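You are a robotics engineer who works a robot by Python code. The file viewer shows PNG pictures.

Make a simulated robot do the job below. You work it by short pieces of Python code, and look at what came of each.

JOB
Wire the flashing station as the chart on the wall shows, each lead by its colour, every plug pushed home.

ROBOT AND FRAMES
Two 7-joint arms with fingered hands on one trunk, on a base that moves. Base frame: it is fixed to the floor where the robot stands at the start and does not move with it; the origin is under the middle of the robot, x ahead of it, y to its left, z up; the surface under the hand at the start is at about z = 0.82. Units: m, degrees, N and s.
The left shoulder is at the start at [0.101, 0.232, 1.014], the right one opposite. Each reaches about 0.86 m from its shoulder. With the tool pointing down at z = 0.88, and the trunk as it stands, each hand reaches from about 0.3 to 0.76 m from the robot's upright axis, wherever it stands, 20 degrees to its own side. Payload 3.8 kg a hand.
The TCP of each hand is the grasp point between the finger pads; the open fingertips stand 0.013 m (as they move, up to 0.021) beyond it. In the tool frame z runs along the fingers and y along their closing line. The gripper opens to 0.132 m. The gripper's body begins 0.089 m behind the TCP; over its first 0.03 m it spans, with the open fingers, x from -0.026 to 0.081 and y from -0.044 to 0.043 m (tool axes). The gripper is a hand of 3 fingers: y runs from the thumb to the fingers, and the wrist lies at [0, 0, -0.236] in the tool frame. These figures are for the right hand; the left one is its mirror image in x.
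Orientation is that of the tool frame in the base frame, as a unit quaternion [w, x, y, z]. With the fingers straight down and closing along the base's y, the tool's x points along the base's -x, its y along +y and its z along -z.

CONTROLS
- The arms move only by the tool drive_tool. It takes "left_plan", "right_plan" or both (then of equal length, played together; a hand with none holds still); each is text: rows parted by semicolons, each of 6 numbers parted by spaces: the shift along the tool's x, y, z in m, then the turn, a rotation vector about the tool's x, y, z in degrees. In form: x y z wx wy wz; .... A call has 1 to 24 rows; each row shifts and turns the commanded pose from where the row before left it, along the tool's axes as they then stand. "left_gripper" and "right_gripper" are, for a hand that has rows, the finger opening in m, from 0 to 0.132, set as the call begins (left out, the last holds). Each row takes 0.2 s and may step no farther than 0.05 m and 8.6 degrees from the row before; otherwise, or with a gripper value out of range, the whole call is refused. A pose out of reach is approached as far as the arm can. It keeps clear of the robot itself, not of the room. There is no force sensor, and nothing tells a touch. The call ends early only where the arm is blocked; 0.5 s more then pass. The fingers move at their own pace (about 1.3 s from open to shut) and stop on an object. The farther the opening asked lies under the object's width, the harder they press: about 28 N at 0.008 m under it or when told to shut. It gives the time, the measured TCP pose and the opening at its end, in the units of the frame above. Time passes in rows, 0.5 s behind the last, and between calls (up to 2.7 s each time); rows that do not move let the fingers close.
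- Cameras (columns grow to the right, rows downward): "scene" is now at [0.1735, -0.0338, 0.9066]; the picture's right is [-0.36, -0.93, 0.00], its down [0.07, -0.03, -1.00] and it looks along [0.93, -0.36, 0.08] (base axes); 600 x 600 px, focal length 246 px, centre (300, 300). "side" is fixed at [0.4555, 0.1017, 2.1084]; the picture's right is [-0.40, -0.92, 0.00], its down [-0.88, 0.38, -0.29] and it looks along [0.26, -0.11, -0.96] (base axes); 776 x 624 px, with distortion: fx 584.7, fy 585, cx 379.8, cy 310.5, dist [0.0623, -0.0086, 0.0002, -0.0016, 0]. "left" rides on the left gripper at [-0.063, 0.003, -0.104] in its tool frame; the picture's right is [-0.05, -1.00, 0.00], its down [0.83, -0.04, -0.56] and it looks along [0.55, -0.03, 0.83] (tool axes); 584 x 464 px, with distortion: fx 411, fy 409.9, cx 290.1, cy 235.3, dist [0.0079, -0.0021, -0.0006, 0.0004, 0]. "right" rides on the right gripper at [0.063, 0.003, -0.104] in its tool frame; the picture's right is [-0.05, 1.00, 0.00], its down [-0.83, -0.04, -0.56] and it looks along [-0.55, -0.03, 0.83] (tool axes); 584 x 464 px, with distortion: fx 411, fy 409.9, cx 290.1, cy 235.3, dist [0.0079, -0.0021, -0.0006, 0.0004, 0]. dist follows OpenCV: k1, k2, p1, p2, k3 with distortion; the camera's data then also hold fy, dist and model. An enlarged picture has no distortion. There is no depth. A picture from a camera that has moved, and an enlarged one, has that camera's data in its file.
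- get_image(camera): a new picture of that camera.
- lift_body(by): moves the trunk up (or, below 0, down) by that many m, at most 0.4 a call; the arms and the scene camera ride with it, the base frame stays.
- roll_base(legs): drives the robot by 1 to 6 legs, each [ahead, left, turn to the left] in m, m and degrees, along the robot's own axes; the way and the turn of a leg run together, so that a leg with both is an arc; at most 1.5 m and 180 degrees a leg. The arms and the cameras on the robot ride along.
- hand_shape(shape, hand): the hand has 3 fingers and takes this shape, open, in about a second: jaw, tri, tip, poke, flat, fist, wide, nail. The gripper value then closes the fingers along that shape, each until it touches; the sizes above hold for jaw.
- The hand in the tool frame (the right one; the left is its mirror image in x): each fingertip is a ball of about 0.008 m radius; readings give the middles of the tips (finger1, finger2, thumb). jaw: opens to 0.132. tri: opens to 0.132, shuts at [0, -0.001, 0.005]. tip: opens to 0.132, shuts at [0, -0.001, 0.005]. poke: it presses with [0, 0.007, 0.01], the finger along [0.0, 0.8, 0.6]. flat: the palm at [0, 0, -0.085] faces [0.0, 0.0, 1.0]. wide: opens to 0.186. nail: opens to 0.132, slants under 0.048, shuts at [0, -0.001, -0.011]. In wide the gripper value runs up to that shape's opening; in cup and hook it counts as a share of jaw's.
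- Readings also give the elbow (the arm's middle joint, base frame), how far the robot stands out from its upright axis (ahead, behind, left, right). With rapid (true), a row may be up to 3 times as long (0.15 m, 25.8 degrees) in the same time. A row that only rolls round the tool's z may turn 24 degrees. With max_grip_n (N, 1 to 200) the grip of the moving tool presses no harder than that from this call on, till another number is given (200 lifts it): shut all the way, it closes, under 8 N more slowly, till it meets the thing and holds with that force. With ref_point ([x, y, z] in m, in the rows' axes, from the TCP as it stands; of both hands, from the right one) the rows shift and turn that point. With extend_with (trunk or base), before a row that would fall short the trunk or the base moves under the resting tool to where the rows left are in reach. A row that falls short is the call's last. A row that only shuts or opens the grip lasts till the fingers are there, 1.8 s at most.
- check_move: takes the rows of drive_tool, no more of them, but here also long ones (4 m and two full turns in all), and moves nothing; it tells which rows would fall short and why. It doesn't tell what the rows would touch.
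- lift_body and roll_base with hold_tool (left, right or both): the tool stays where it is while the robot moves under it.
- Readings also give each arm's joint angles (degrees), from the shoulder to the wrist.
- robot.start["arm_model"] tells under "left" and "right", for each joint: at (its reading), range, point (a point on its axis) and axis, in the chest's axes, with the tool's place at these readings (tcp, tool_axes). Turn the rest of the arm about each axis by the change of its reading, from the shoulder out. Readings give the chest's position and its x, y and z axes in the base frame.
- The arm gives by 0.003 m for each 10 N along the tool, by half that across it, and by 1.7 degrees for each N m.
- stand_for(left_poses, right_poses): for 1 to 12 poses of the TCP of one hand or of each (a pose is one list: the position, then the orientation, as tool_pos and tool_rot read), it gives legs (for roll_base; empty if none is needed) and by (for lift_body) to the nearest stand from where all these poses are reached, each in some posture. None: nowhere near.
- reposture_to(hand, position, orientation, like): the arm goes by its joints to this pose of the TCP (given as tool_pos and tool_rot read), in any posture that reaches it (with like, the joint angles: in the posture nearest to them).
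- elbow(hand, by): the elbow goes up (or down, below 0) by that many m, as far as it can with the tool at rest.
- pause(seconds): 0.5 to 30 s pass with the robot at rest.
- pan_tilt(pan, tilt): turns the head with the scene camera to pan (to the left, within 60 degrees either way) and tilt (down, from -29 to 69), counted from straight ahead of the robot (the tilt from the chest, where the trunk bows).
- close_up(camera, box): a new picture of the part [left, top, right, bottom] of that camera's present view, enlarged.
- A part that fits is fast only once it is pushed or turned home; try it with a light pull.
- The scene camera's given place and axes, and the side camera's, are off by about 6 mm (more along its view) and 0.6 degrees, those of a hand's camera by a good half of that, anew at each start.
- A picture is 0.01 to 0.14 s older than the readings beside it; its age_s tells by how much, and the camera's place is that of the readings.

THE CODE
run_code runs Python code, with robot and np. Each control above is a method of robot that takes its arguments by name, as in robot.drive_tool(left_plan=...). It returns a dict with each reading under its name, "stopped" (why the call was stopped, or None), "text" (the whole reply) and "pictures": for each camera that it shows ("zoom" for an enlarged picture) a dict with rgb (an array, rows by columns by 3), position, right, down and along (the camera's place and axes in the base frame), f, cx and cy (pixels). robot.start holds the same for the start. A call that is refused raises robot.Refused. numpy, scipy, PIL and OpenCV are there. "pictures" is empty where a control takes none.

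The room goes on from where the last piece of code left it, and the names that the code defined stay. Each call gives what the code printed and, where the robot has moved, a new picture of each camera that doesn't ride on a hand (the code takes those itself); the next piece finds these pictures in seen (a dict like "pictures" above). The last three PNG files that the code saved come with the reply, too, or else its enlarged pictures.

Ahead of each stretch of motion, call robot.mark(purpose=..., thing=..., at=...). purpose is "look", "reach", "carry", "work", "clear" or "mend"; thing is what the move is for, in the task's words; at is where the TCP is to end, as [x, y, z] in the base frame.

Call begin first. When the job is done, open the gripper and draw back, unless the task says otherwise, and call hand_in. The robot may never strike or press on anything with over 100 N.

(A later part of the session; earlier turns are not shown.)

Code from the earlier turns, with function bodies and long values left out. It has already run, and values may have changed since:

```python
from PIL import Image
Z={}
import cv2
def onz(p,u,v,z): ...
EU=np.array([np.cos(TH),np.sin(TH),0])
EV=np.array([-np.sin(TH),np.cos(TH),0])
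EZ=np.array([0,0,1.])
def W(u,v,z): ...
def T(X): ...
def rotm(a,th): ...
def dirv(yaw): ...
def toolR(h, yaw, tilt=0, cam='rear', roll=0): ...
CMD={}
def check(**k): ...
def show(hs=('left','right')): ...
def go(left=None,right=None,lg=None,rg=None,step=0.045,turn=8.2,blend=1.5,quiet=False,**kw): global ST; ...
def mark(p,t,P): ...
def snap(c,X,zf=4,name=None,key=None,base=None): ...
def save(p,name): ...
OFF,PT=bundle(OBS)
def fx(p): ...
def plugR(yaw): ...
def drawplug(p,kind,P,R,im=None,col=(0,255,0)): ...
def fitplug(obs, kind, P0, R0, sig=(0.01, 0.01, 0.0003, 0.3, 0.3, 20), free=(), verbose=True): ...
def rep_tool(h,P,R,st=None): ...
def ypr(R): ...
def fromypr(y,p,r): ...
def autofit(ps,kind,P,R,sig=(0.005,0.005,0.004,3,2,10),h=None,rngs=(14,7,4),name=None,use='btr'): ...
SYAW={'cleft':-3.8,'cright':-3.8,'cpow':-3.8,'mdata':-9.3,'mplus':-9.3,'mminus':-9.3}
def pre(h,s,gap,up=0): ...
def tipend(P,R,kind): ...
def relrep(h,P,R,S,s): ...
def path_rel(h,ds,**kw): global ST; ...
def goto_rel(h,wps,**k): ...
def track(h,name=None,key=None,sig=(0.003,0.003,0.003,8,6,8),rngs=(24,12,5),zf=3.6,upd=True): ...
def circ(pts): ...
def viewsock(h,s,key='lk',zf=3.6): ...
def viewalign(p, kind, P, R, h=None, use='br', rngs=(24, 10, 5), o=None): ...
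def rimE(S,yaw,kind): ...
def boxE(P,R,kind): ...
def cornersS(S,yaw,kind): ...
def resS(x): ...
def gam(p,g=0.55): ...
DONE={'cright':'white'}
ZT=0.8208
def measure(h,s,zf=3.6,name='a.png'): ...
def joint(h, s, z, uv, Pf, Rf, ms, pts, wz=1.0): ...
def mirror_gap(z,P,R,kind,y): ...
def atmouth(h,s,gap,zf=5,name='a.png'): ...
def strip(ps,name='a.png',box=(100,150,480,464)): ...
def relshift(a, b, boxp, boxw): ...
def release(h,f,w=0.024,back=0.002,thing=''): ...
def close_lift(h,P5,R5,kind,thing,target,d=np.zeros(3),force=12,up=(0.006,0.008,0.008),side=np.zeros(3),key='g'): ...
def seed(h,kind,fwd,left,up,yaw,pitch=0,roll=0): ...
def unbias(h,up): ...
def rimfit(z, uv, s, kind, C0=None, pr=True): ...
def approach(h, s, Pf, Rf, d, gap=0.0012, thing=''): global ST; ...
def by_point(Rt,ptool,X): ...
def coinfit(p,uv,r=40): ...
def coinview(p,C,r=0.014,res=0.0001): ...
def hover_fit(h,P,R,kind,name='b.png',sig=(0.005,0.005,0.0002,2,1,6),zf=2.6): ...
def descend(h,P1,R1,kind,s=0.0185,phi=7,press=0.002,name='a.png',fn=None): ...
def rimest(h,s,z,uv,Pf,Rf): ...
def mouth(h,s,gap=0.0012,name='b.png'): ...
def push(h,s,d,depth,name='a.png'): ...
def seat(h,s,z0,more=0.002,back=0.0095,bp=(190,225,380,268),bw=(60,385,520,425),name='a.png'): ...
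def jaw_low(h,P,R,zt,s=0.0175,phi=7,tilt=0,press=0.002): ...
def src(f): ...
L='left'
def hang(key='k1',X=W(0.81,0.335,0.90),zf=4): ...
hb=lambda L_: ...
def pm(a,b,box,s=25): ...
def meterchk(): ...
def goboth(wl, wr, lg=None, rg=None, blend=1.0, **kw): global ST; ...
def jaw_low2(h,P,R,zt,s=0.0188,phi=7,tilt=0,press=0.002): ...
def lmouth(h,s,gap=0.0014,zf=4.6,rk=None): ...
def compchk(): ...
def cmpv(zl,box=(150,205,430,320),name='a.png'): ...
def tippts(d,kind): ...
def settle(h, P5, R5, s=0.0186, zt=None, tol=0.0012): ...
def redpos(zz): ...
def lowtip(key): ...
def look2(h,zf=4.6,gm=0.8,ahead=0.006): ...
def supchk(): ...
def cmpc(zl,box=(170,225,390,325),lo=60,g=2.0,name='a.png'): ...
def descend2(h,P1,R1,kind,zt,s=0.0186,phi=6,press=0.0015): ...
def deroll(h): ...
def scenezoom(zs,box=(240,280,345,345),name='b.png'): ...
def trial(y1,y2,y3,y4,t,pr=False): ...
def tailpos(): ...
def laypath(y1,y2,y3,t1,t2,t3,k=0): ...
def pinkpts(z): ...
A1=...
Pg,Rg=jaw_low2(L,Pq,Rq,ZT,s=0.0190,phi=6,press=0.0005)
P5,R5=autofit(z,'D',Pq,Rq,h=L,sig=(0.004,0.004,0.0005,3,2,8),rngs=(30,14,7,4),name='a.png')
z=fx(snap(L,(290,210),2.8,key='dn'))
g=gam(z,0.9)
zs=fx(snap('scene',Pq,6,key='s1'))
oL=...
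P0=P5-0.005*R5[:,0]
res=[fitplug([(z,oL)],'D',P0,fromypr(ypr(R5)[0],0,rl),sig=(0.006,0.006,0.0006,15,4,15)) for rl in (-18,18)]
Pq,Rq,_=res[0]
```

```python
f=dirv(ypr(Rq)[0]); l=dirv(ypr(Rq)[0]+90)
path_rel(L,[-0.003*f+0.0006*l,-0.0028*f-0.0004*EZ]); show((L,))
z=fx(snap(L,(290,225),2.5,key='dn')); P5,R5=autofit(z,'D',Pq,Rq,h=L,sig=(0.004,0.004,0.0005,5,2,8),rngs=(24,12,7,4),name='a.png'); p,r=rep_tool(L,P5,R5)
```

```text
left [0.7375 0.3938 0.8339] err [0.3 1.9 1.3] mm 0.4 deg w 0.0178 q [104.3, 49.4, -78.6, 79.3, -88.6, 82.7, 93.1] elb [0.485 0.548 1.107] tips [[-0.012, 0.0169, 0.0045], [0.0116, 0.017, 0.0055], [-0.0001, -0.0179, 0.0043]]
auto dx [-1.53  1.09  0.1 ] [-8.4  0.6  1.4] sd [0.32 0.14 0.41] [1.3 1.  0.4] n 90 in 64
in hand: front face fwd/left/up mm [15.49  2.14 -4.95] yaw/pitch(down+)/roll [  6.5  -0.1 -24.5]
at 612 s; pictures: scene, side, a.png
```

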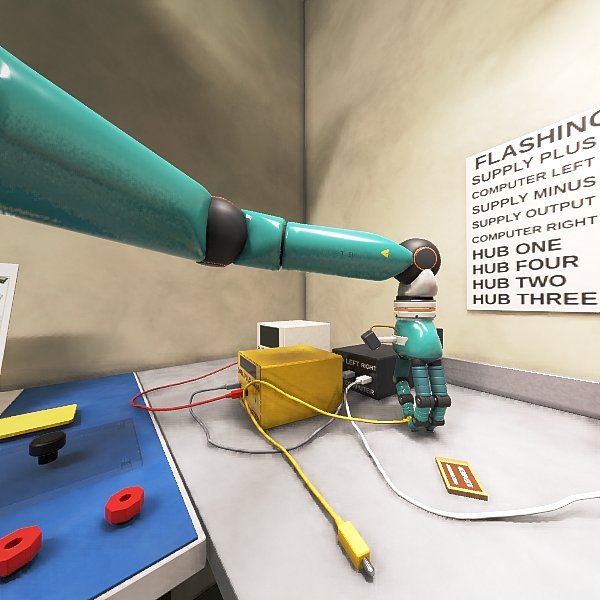

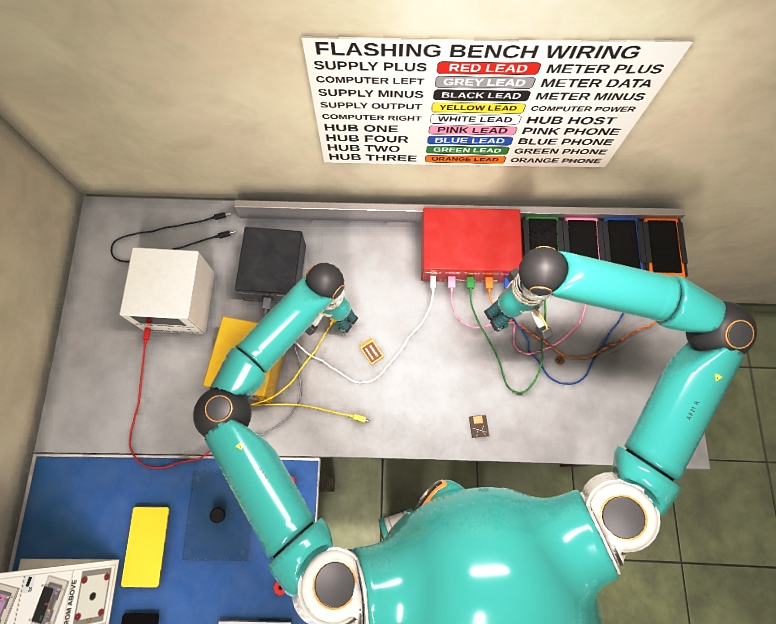

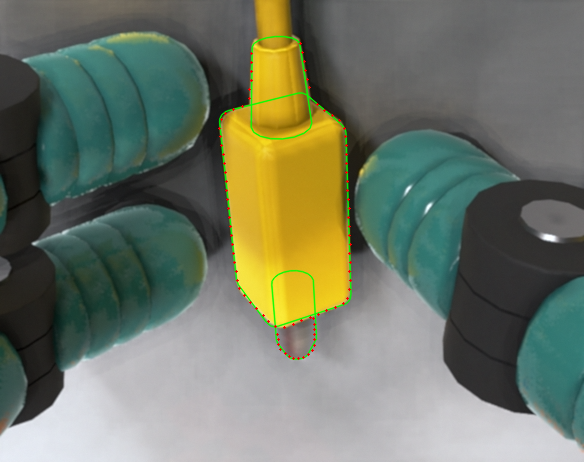

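```python
path_rel(L,[-0.0036*f]); show((L,))
Pq=P5-0.0003*f; Rq=fromypr(ypr(R5)[0],0,-10)
r=close_lift(L,Pq,Rq,'D','yellow lead to computer POWER',PT['cpow']-0.03*EU,force=18,key='g')
```

```text
left [0.7356 0.3961 0.835 ] err [1.5 2.4 2.4] mm 0.5 deg w 0.0178 q [104.1, 50.0, -78.6, 80.0, -88.6, 82.6, 93.3] elb [0.484 0.553 1.106] tips [[-0.012, 0.0169, 0.0045], [0.0116, 0.017, 0.0055], [-0.0001, -0.0179, 0.0043]]
left [0.7353 0.3953 0.8562] err [1.2 1.6 1.6] mm 0.5 deg w 0.0115 q [105.7, 50.7, -77.8, 80.3, -87.4, 84.6, 93.3] elb [0.482 0.552 1.115] tips [[-0.0118, 0.0118, 0.0047], [0.0121, 0.0125, 0.005], [-0.0001, -0.0108, 0.0023]]
auto dx [ 0.94 -1.6   0.89] [ 9.9 -1.1 -0.2] sd [0.7  0.14 0.84] [1.3 1.1 0.2] n 59 in 46
in hand: front face fwd/left/up mm [19.18 -0.   -4.94] yaw/pitch(down+)/roll [ 6.4 -0.8 -0.1]
at 614 s; pictures: scene, side, a.png
```

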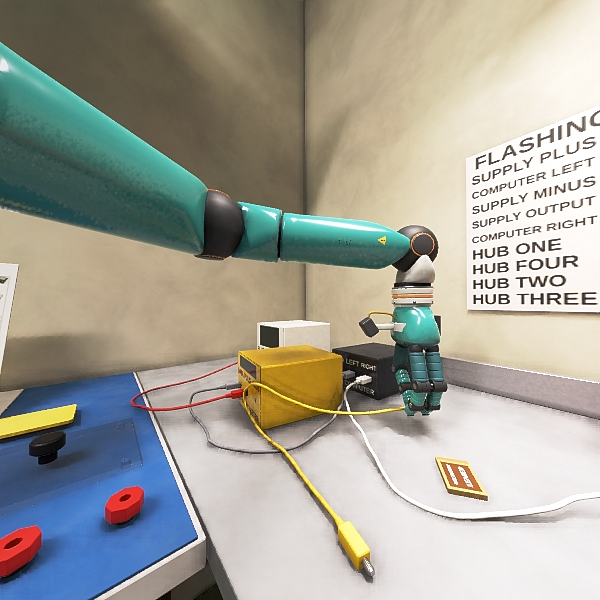

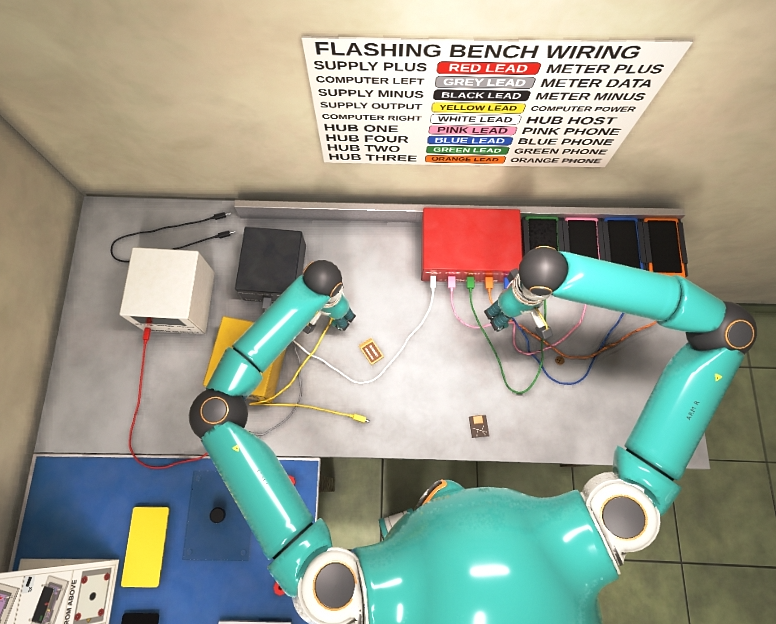

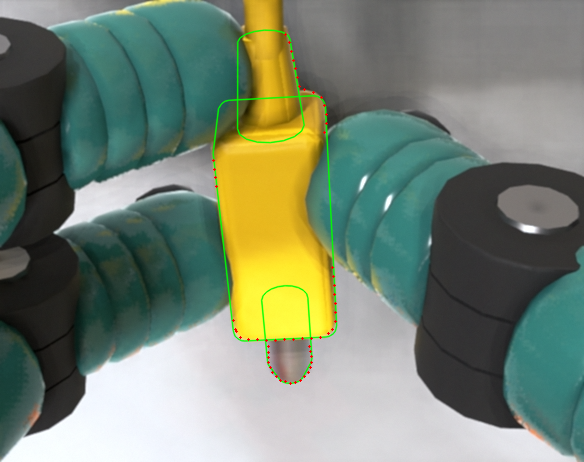

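```python
unbias(L,-5.3)
Pp,Rp=pre(L,'cpow',0.010); print(T(Pp))
wl=[(W(0.733,0.44,0.888),toolR(L,-18),0.025),(W(0.733,0.52,0.889),toolR(L,-6),0.02)]
r=check(left=wl+[(Pp+0.02*EZ,Rp),(Pp,Rp)])
if 'every row' in r['text']:
    go(left=wl,blend=0.8)
    z=track(L,'a.png','g',zf=2.8,upd=False)
    zs=snap('scene',W(0.66,0.50,0.88),3,key='s1'); save(gam(zs,0.9),'b.png')
```

```text
hold [19.5 -0.   5.3]
[0.7358 0.5893 0.8666]
N 10 every row is in reach
left fingertips at the last pose, as now bent (base frame): [[0.9, 0.225, 0.862], [0.92, 0.211, 0.862], [0.923, 0.236, 0.865]]
rows 8 clock 616.3
left [0.7377 0.5227 0.8895] err [4.7 2.7 0.5] mm 0.2 deg w 0.0114 q [106.9, 61.0, -78.2, 71.9, -83.5, 86.9, 103.3] elb [0.445 0.592 1.137] tips [[-0.0118, 0.0118, 0.0047], [0.0121, 0.0125, 0.005], [-0.0001, -0.0108, 0.0023]]
auto dx [-0.98  0.23  1.71] [ 1.1 -1.   0.8] sd [0.69 0.08 0.86] [1.3 1.1 0.2] n 60 in 49
in hand: front face fwd/left/up mm [18.43  0.12 -3.61] yaw/pitch(down+)/roll [ 7.2 -1.8  0.9]
at 616 s; pictures: scene, side, a.png, b.png
```

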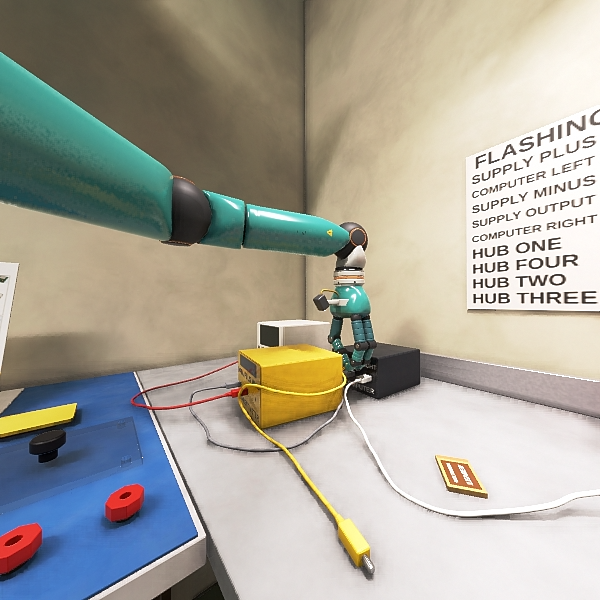

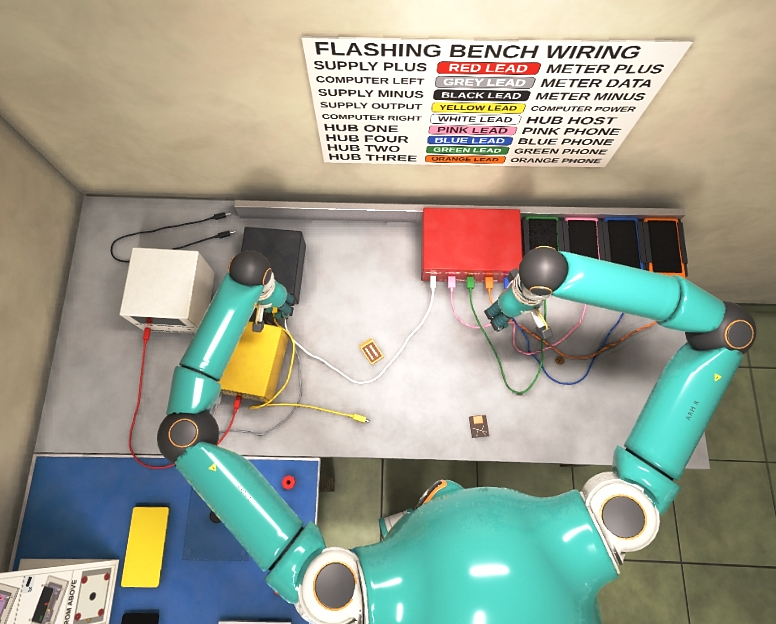

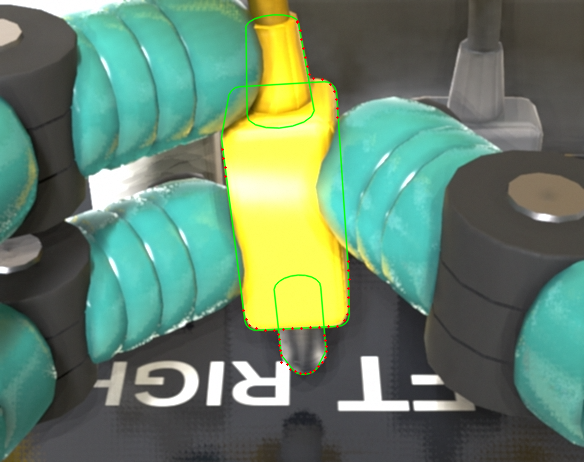

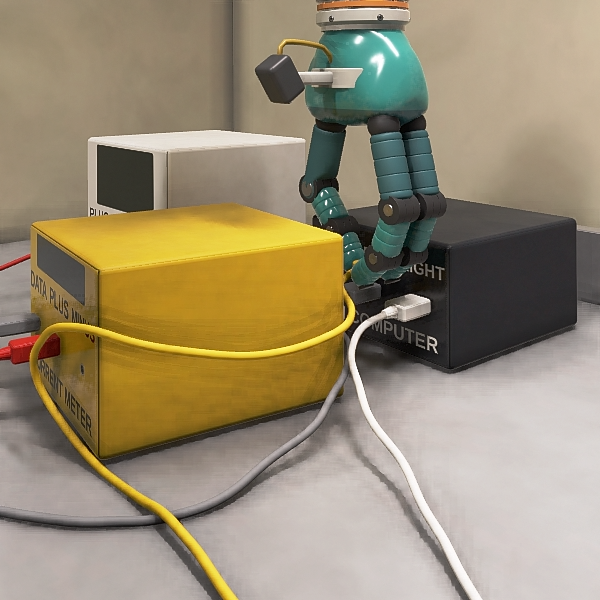

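```python
goto_rel(L,[(Pp+0.022*EZ-0.008*EV-0.001*EU,Rp,0.016),(Pp,Rp,0.009)],blend=0.6)
z,P,R=look2(L,zf=3.8,gm=0.6,ahead=0.004)
Pf,Rf=autofit(z,'D',P,R,h=L,sig=(0.002,0.002,0.0003,3,2.0,3),rngs=(14,8,5),use='bt',name='b.png'); rep_tool(L,Pf,Rf)
```

```text
rows 7 clock 618.2
left [0.7328 0.5886 0.8663] err [1.7 2.  0.2] mm 0.3 deg w 0.0112 q [103.3, 62.3, -78.2, 63.1, -83.9, 86.0, 88.4] elb [0.437 0.599 1.124] tips [[-0.0118, 0.0118, 0.0047], [0.0121, 0.0125, 0.005], [-0.0001, -0.0108, 0.0023]]
auto dx [0.17 0.36 0.01] [ 1.8 -0.4  1.4] sd [0.25 0.06 0.29] [1.1 0.7 0.6] n 57 in 45
in hand: front face fwd/left/up mm [19.58  0.38 -5.28] yaw/pitch(down+)/roll [ 7.8 -1.2  1.6]
at 618 s; pictures: scene, side, a.png, b.png
```

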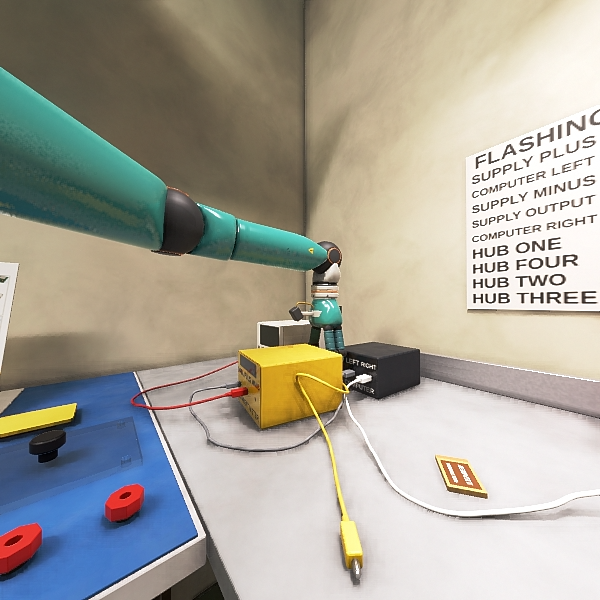

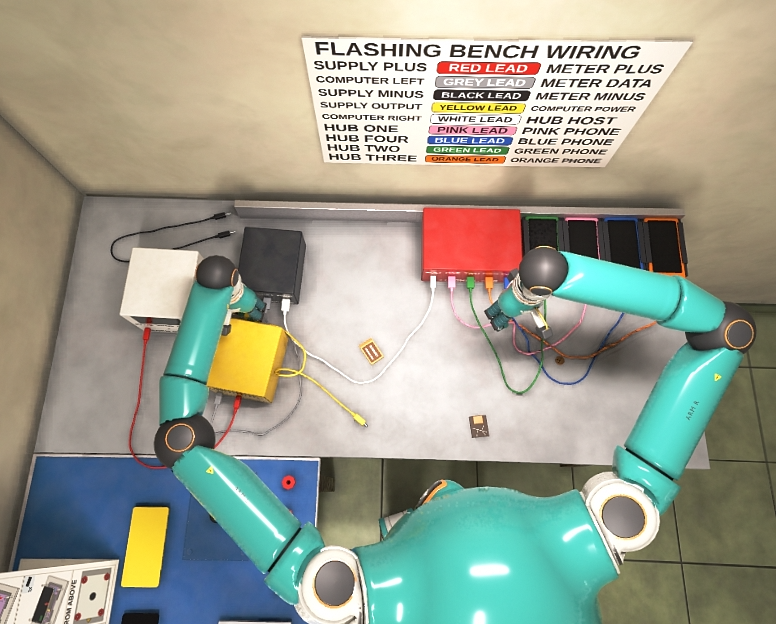

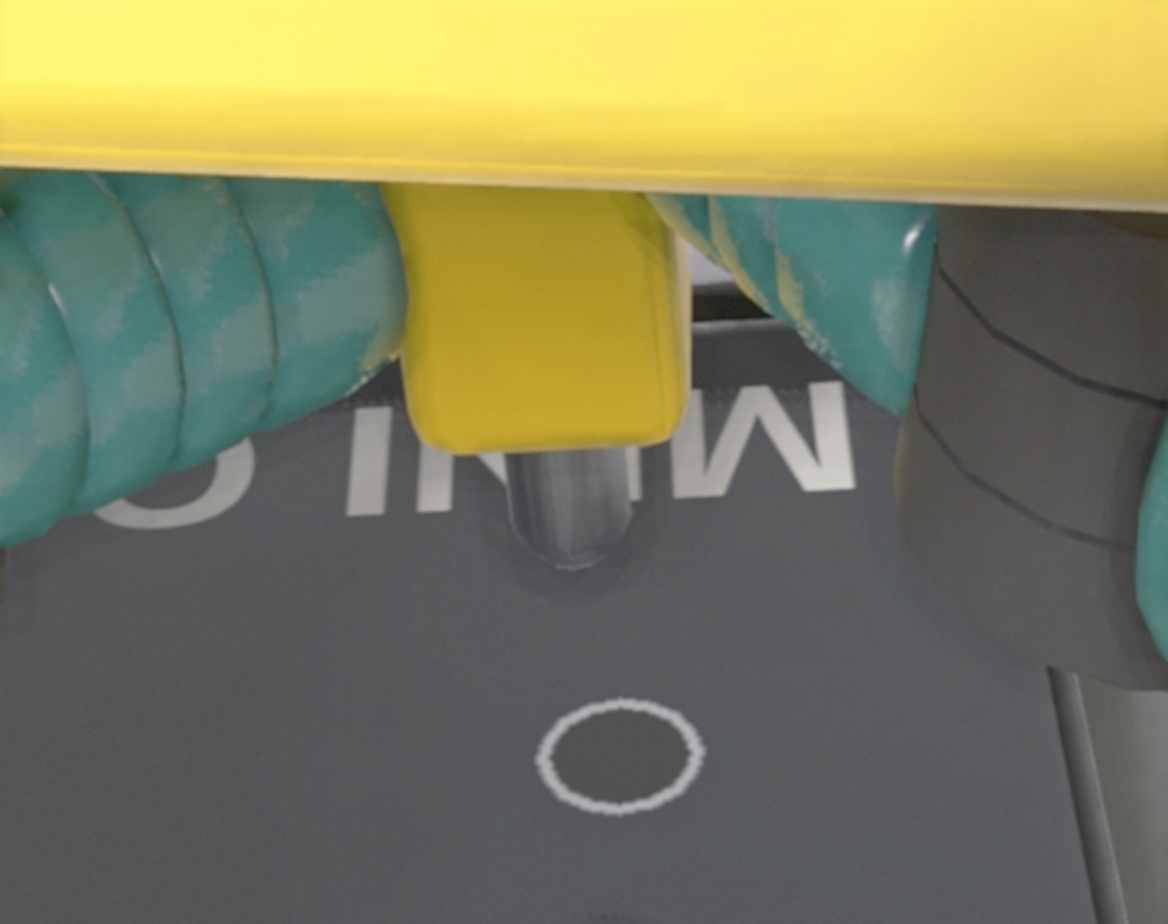

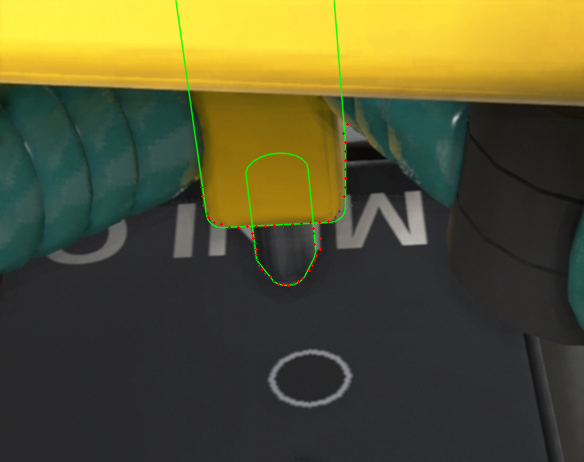

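```python
uv=np.array([621,756])/2
Rs=plugR(SYAW['cpow']); f_,l_=Rs[:,0],Rs[:,1]; E=tipend(Pf,Rf,'D')
def atgap(z,uv,E,g,f_):
    c=np.array(z['position']); X=onz(z,uv[0],uv[1],0.861); r=X-c; t=((E+g*f_-c)@f_)/(r@f_); return c+t*r
gm=mirror_gap(z,Pf,Rf,'D',456); print('mirror gap',gm,'known',(PT['cpow']-E)@f_)
for g in (gm,(PT['cpow']-E)@f_):
    X=atgap(z,uv,E,g,f_); print(T(X).round(4)); relrep(L,Pf,Rf,X,'cpow')
    print('rim width',np.linalg.norm(atgap(z,np.array([536,760])/2,E,g,f_)-atgap(z,np.array([706,752])/2,E,g,f_)))
```

```text
mirror gap 0.010865188117567618 known 0.012736668072100544
[0.7727 0.5859 0.8632]
socket from tip: ahead/left/up mm [10.87  1.48  2.35] plug yaw/pitch/roll [ 1.6 -0.4  1.9]
rim width 0.008058223063073177
[0.7746 0.5857 0.8612]
socket from tip: ahead/left/up mm [12.74  1.42  0.38] plug yaw/pitch/roll [ 1.6 -0.4  1.9]
rim width 0.008204865282263026
at 618 s; pictures: none, as the robot has not moved
```

```python
d=np.array([0.0118,0.0014,0.0012])
S=approach(L,'cpow',Pf,Rf,d,gap=0.0028,thing='yellow lead into computer POWER')
z,P,R=look2(L,zf=4.6,gm=0.55,ahead=0.006)
Pf,Rf=autofit(z,'D',P,R,h=L,sig=(0.001,0.001,0.0002,2,1.0,2),rngs=(10,6,4),use='bt',name='b.png'); rep_tool(L,Pf,Rf)
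```

```text
left [0.7417 0.5896 0.8666] err [ 1.4  1.2 -0.8] mm 0.4 deg w 0.0112 q [103.5, 59.7, -77.5, 56.7, -82.4, 87.3, 82.4] elb [0.448 0.589 1.12 ] tips [[-0.0118, 0.0118, 0.0047], [0.0121, 0.0125, 0.005], [-0.0001, -0.0108, 0.0023]]
auto dx [ 0.27 -0.26  0.02] [ 1.4 -1.2 -0.6] sd [0.17 0.05 0.19] [0.8 0.5 0.5] n 67 in 47
in hand: front face fwd/left/up mm [19.89  0.16 -5.26] yaw/pitch(down+)/roll [ 7.2 -2.3  3. ]
at 619 s; pictures: scene, side, a.png, b.png
```

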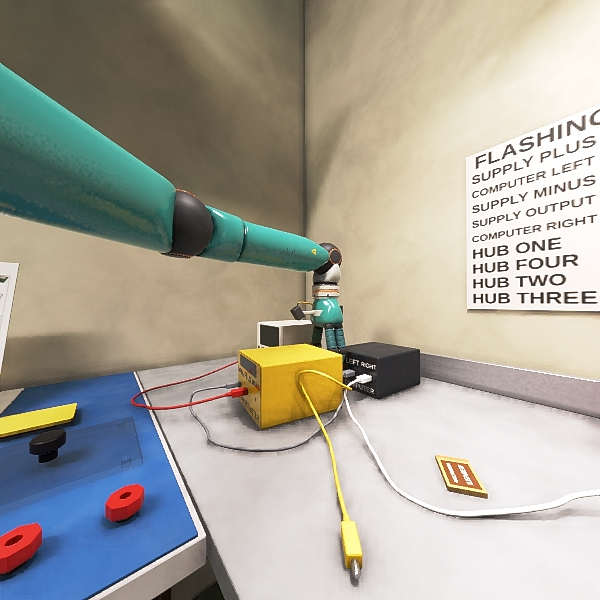

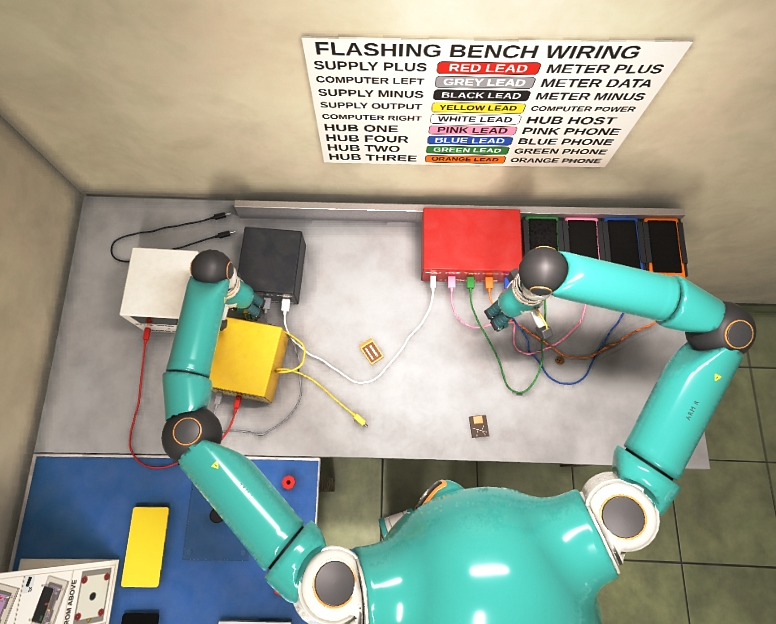

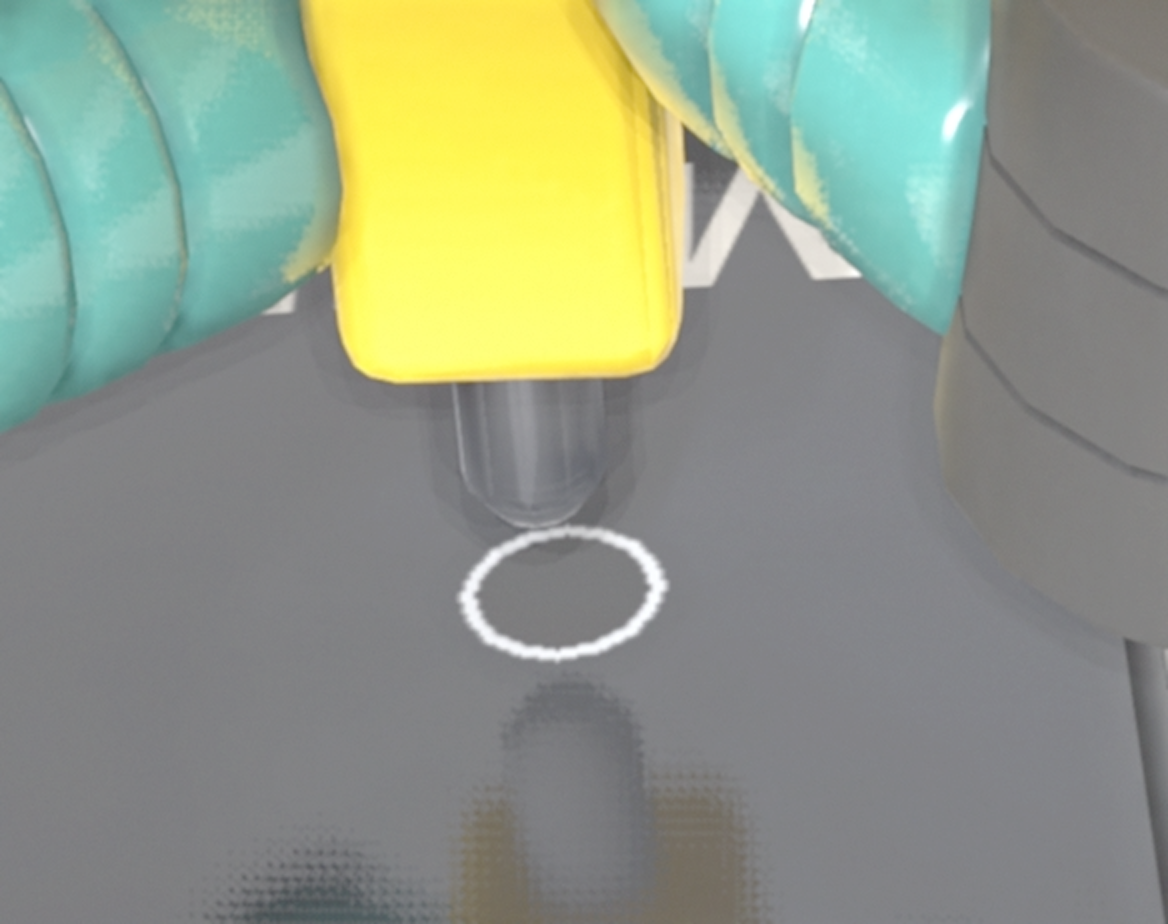

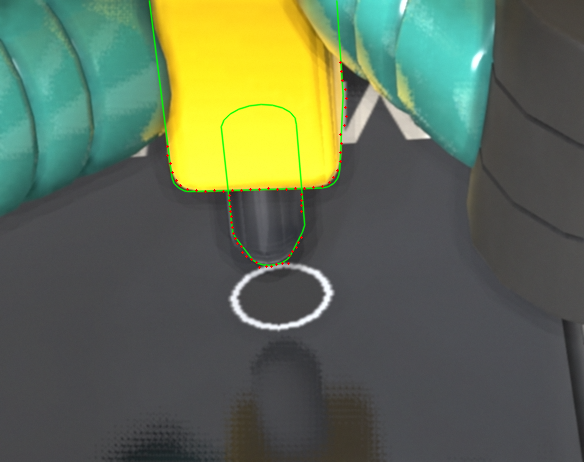

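```python
snap('side',W(0.84,0.54,0.90),5,key='c0')
mark('work','push yellow lead home into computer POWER',CMD[L][0]+0.018*f_)
path_rel(L,[0.0018*f_+0.0003*l_+0.0008*EZ,0.0022*f_]+[0.0029*f_]*5); show((L,))
z0,_=viewsock(L,'cpow',zf=4); save(gam(z0,0.6),'a.png')
def compmv():
    b=snap('side',W(0.84,0.54,0.90),5,key='c1')['rgb']; a=Z['c0']['rgb']; return b,a
b,a=compmv(); save(np.hstack([a,b]),'b.png')
```

```text
left [0.7553 0.5914 0.8687] err [-3.5  4.   0.5] mm 0.5 deg w 0.0106 q [104.8, 55.0, -77.8, 48.1, -82.7, 88.7, 78.7] elb [0.467 0.571 1.115] tips [[-0.0118, 0.0118, 0.0047], [0.0124, 0.0128, 0.0054], [-0.0001, -0.0108, 0.0023]]
at 621 s; pictures: scene, side, a.png, b.png
```

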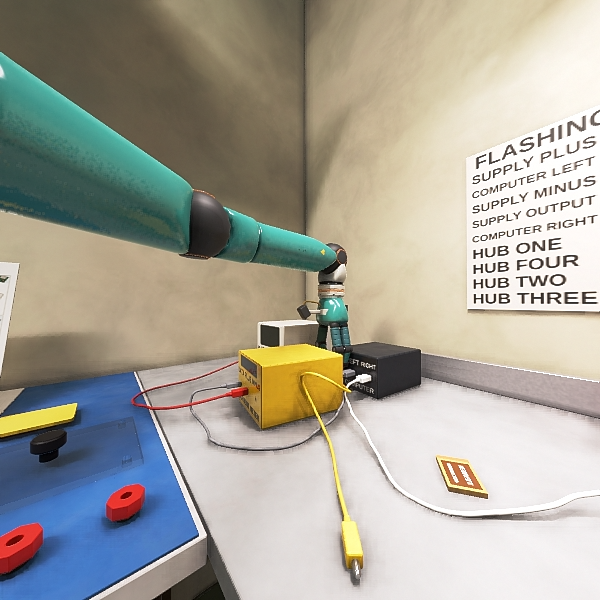

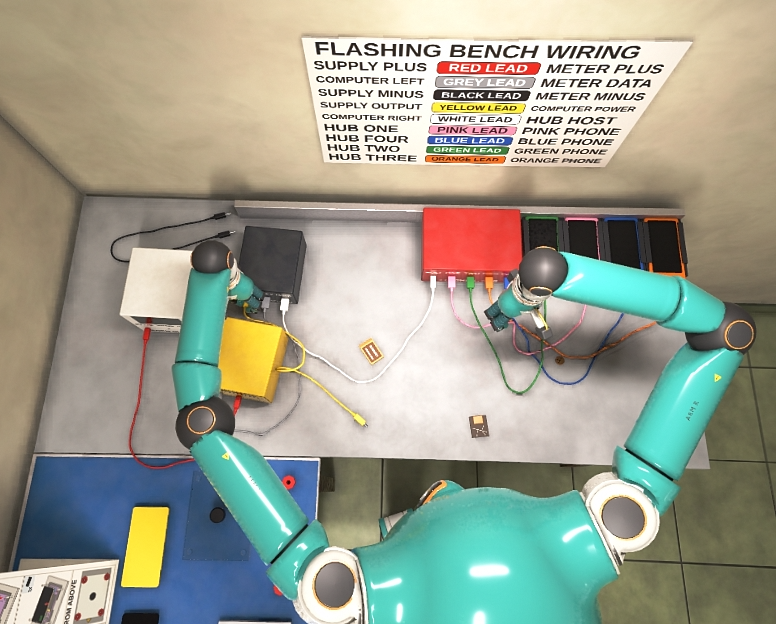

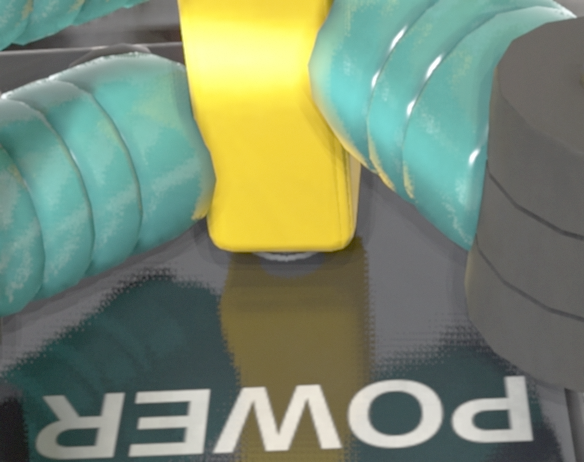

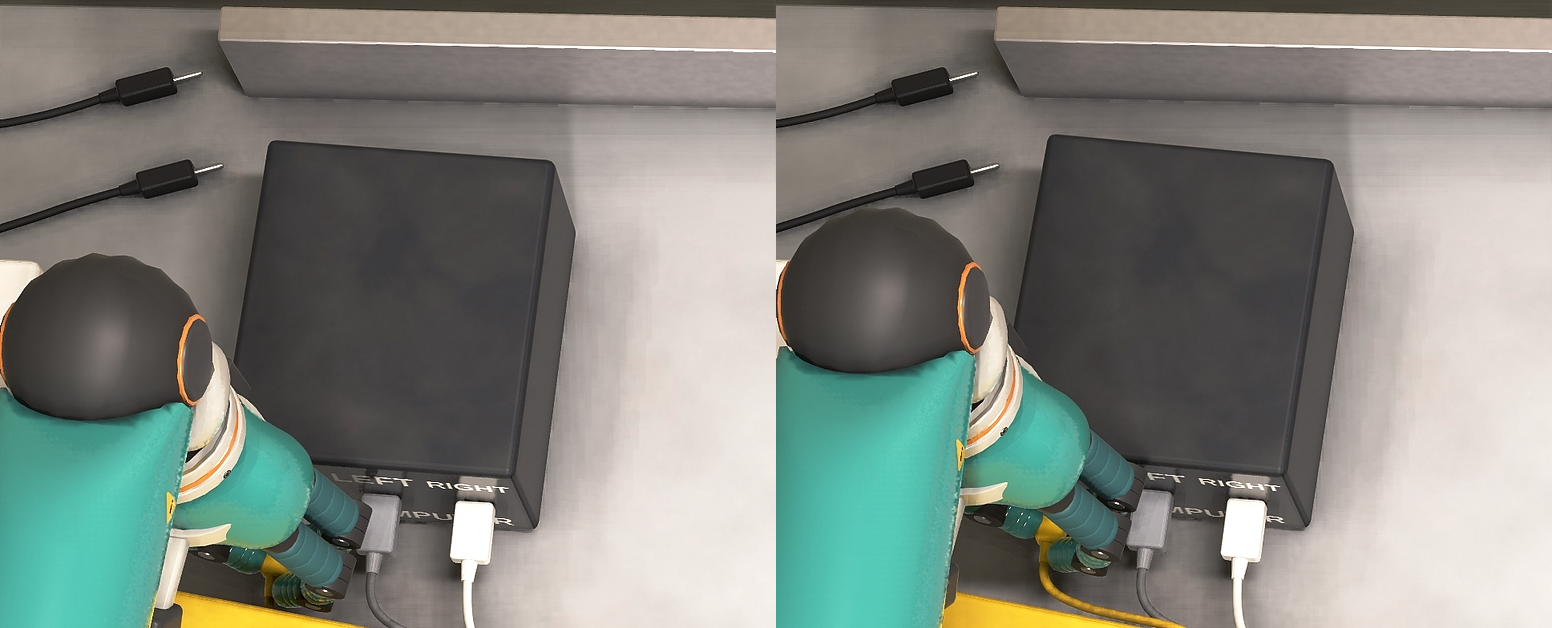

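```python
path_rel(L,[0.0015*f_-0.0006*l_-0.0008*EZ]*2); show((L,))
z1,_=viewsock(L,'cpow',zf=4); cmpv([z0,z1])
print(relshift(z0,z1,(215,215,365,256),(40,375,540,460)))
a=Z['c1']['rgb']; b=snap('side',W(0.84,0.54,0.90),5,key='c2')['rgb']; print(pm(a,b,(255,120,310,165)),pm(a,b,(530,140,580,190)),pm(a,b,(480,450,545,530)))
```

```text
left [0.7585 0.5903 0.8674] err [-3.3  4.3  0.8] mm 0.3 deg w 0.0106 q [104.9, 54.5, -77.9, 47.3, -82.8, 88.7, 78.6] elb [0.472 0.57  1.119] tips [[-0.0118, 0.0118, 0.0047], [0.0122, 0.0128, 0.0051], [-0.0001, -0.0108, 0.0023]]
[(np.int64(2), np.int64(1), 0.99), (np.int64(2), np.int64(-11), 0.98)]
(np.int64(0), np.int64(0), 1.0) (np.int64(0), np.int64(0), 1.0) (np.int64(0), np.int64(0), 1.0)
at 621 s; pictures: scene, side, a.png
```

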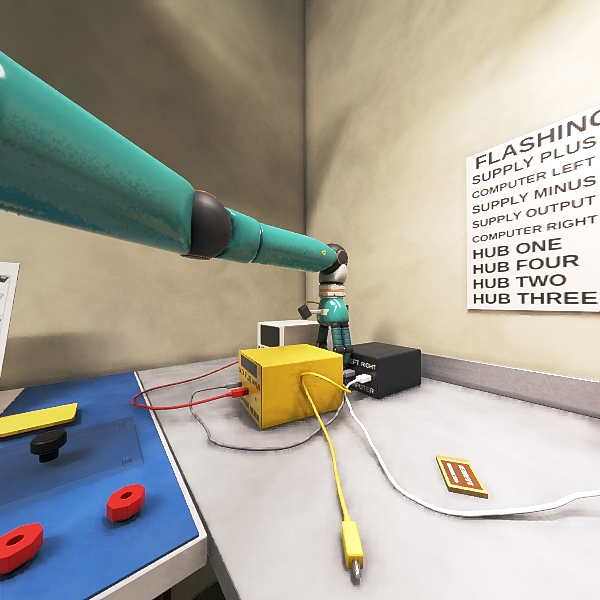

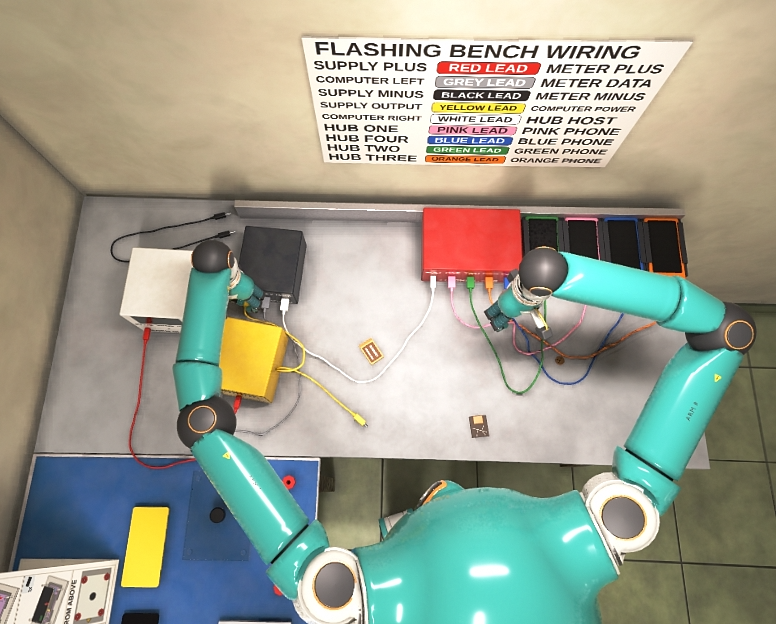

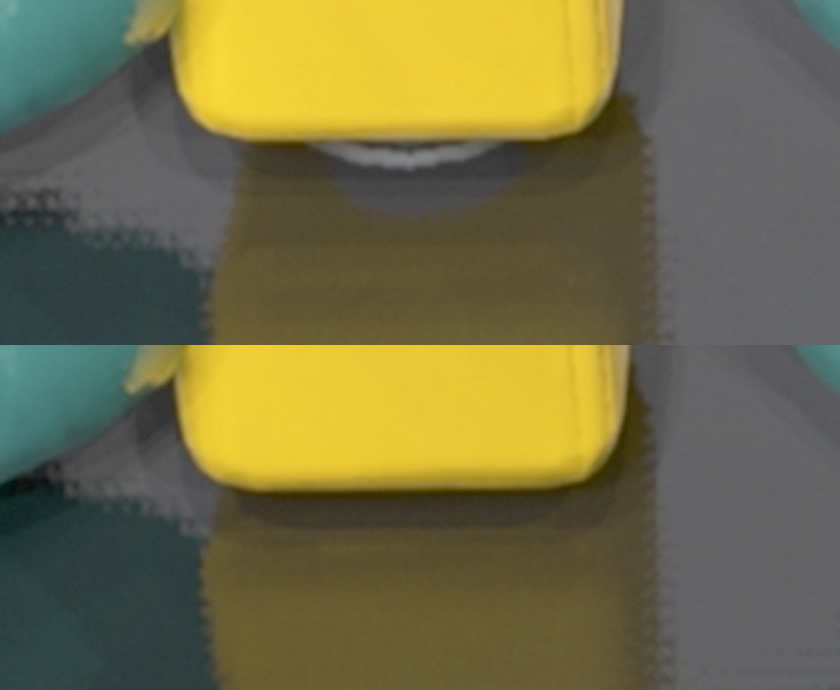

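```python
path_rel(L,[0.002*f_-0.0004*l_-0.0004*EZ]); show((L,))
z2,_=viewsock(L,'cpow',zf=4); cmpv([z1,z2])
print(relshift(z1,z2,(215,215,365,256),(40,365,540,450)))
b=snap('side',W(0.84,0.54,0.90),5,key='c3')['rgb']; print(pm(a,b,(255,120,310,165)),pm(a,b,(530,140,580,190)),pm(a,b,(480,450,545,530)))
```

```text
left [0.7597 0.5907 0.867 ] err [-4.   5.3  0.8] mm 0.6 deg w 0.0105 q [105.0, 53.9, -77.9, 46.3, -82.9, 88.8, 78.3] elb [0.47  0.567 1.119] tips [[-0.0118, 0.0118, 0.0047], [0.0122, 0.0128, 0.0051], [-0.0001, -0.0108, 0.0023]]
[(np.int64(1), np.int64(-1), 0.99), (np.int64(0), np.int64(-7), 0.98)]
(np.int64(0), np.int64(0), 1.0) (np.int64(0), np.int64(0), 1.0) (np.int64(0), np.int64(0), 1.0)
at 622 s; pictures: scene, side, a.png
```

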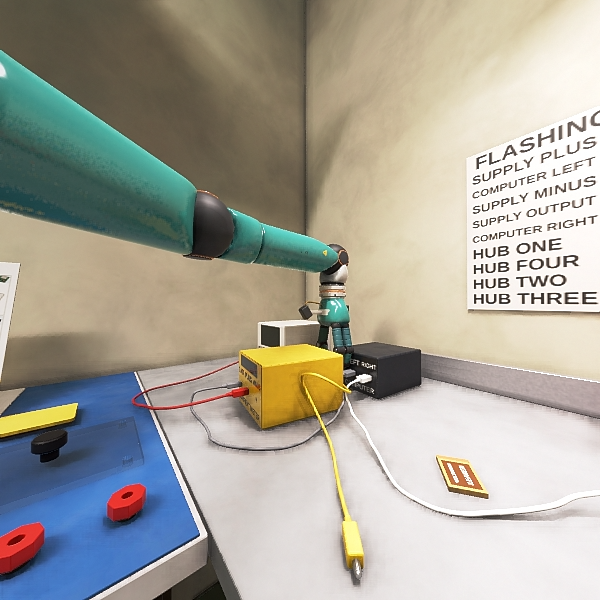

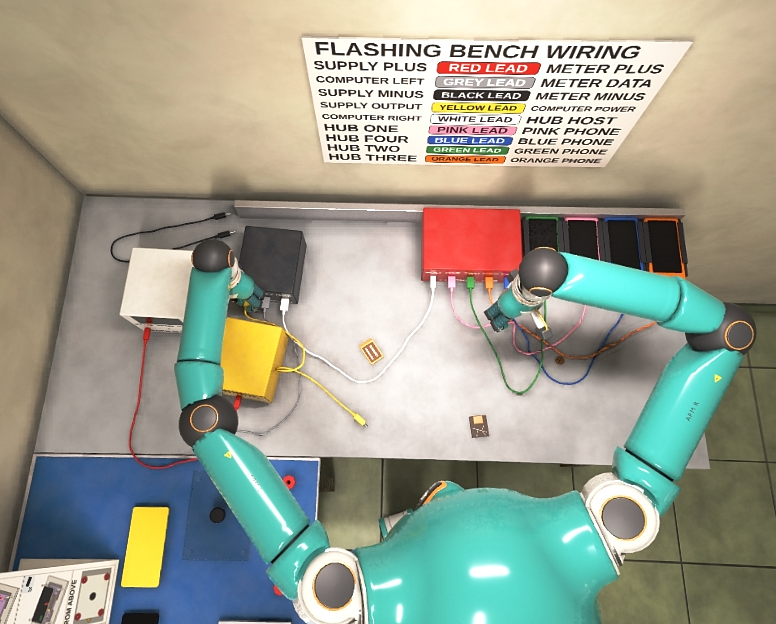

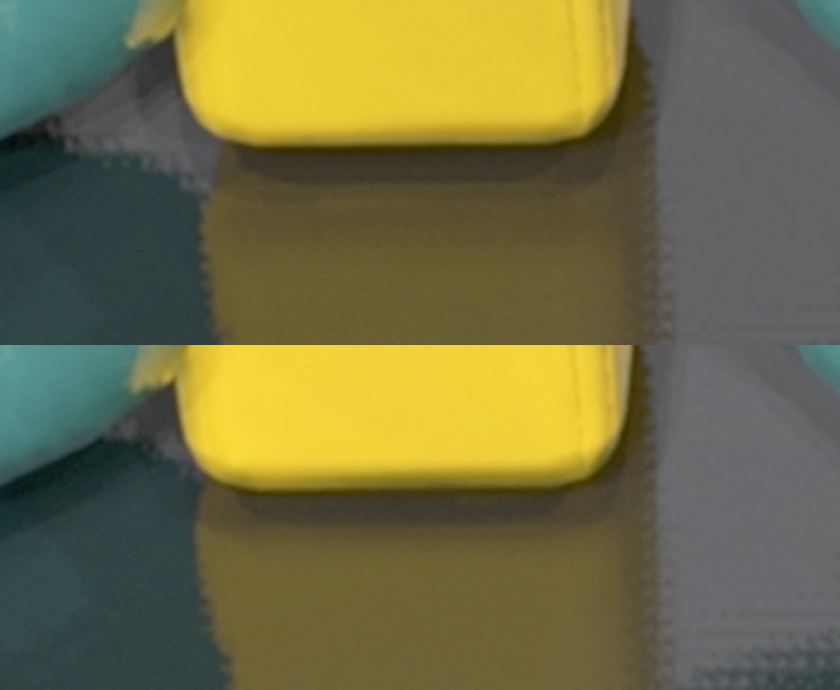

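```python
path_rel(L,[0.0016*f_-0.0003*EZ]); show((L,))
z3,_=viewsock(L,'cpow',zf=4)
b=snap('side',W(0.84,0.54,0.90),5,key='c3')['rgb']; print(pm(a,b,(255,120,310,165)),pm(a,b,(530,140,580,190)))
mark('work','light pull on yellow lead in computer POWER',CMD[L][0]-0.010*f_)
path_rel(L,[-0.0053*f_+0.0014*l_+0.0007*EZ]*2); show((L,))
z4,_=viewsock(L,'cpow',zf=4); cmpv([z2,z3,z4],box=(150,215,430,300))
for zz in (z3,z4): print(relshift(z2,zz,(215,215,365,256),(40,360,540,445)))
b=snap('side',W(0.84,0.54,0.90),5,key='c3')['rgb']; print(pm(a,b,(255,120,310,165)),pm(a,b,(530,140,580,190)))
```

```text
left [0.7634 0.5911 0.8666] err [-1.8  5.8  0.7] mm 0.4 deg w 0.0105 q [105.1, 53.2, -77.9, 45.1, -83.0, 88.7, 77.7] elb [0.476 0.564 1.117] tips [[-0.0118, 0.0118, 0.0047], [0.0122, 0.0128, 0.0051], [-0.0001, -0.0108, 0.0023]]
(np.int64(5), np.int64(-8), 0.98) (np.int64(5), np.int64(-5), 0.99)
left [0.7599 0.5903 0.8676] err [5.  1.4 0.3] mm 0.5 deg w 0.0101 q [104.7, 55.6, -77.6, 49.3, -82.7, 87.9, 79.3] elb [0.466 0.573 1.12 ] tips [[-0.0118, 0.0118, 0.0047], [0.0122, 0.0128, 0.0051], [-0.0001, -0.0108, 0.0023]]
[(np.int64(1), np.int64(4), 1.0), (np.int64(1), np.int64(6), 0.96)]
[(np.int64(3), np.int64(8), 0.99), (np.int64(4), np.int64(10), 0.96)]
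(np.int64(4), np.int64(-6), 0.99) (np.int64(4), np.int64(-5), 0.99)
at 623 s; pictures: scene, side, a.png
```

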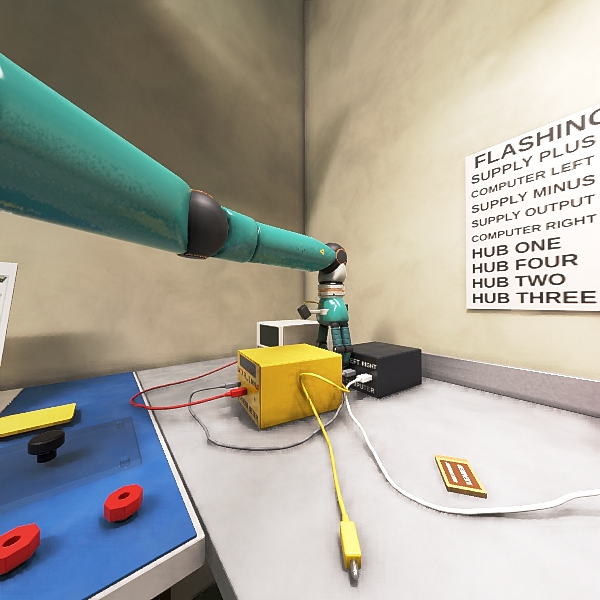

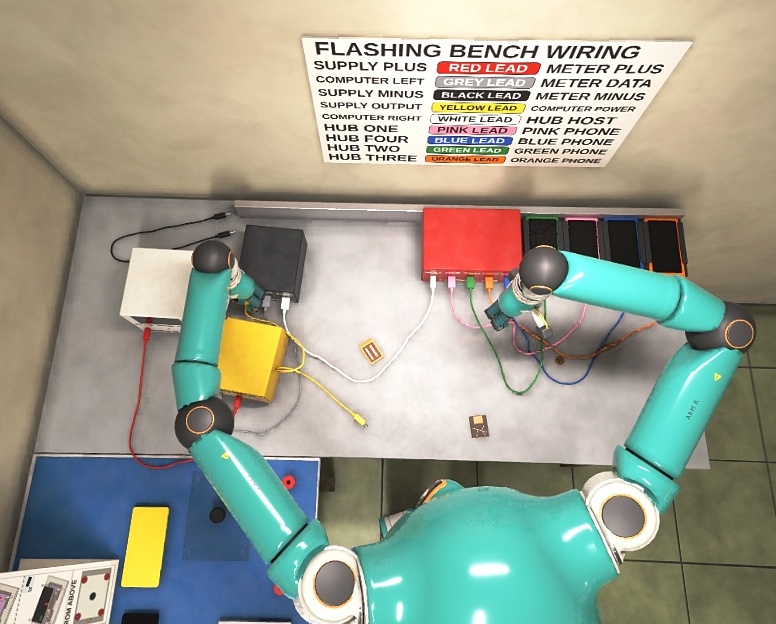

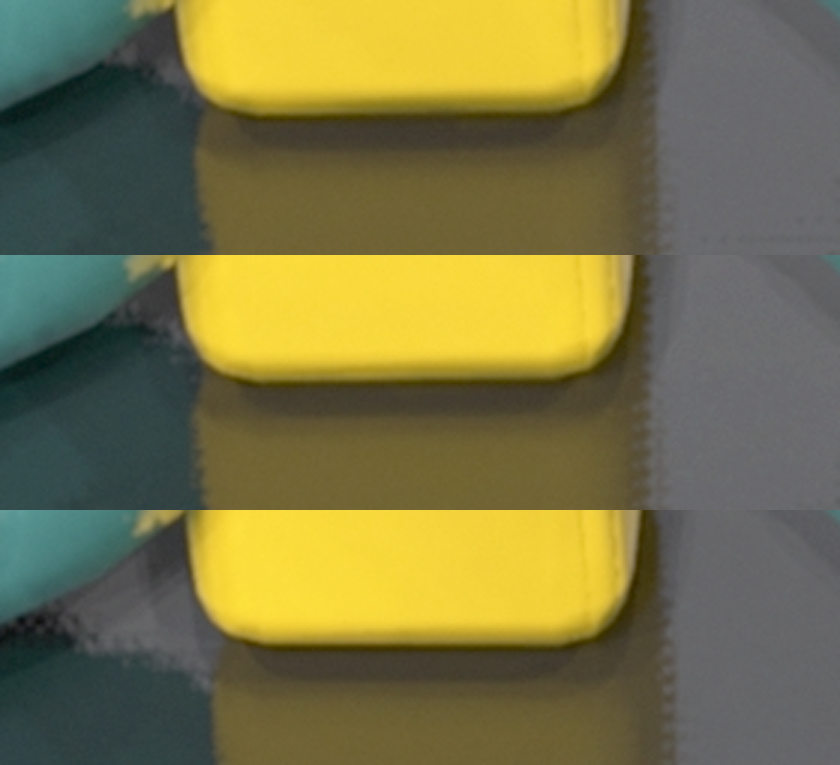

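```python
DONE['cpow']='yellow'
zp=snap('side',W(0.53,0.37,0.825),5,key='p1'); save(gam(zp,1.3),'a.png')
zs=fx(snap('scene',W(0.56,0.40,0.84),2.5,key='s1')); save(gam(zs,1.0),'b.png')
```

```text
at 623 s; pictures: a.png, b.png
```

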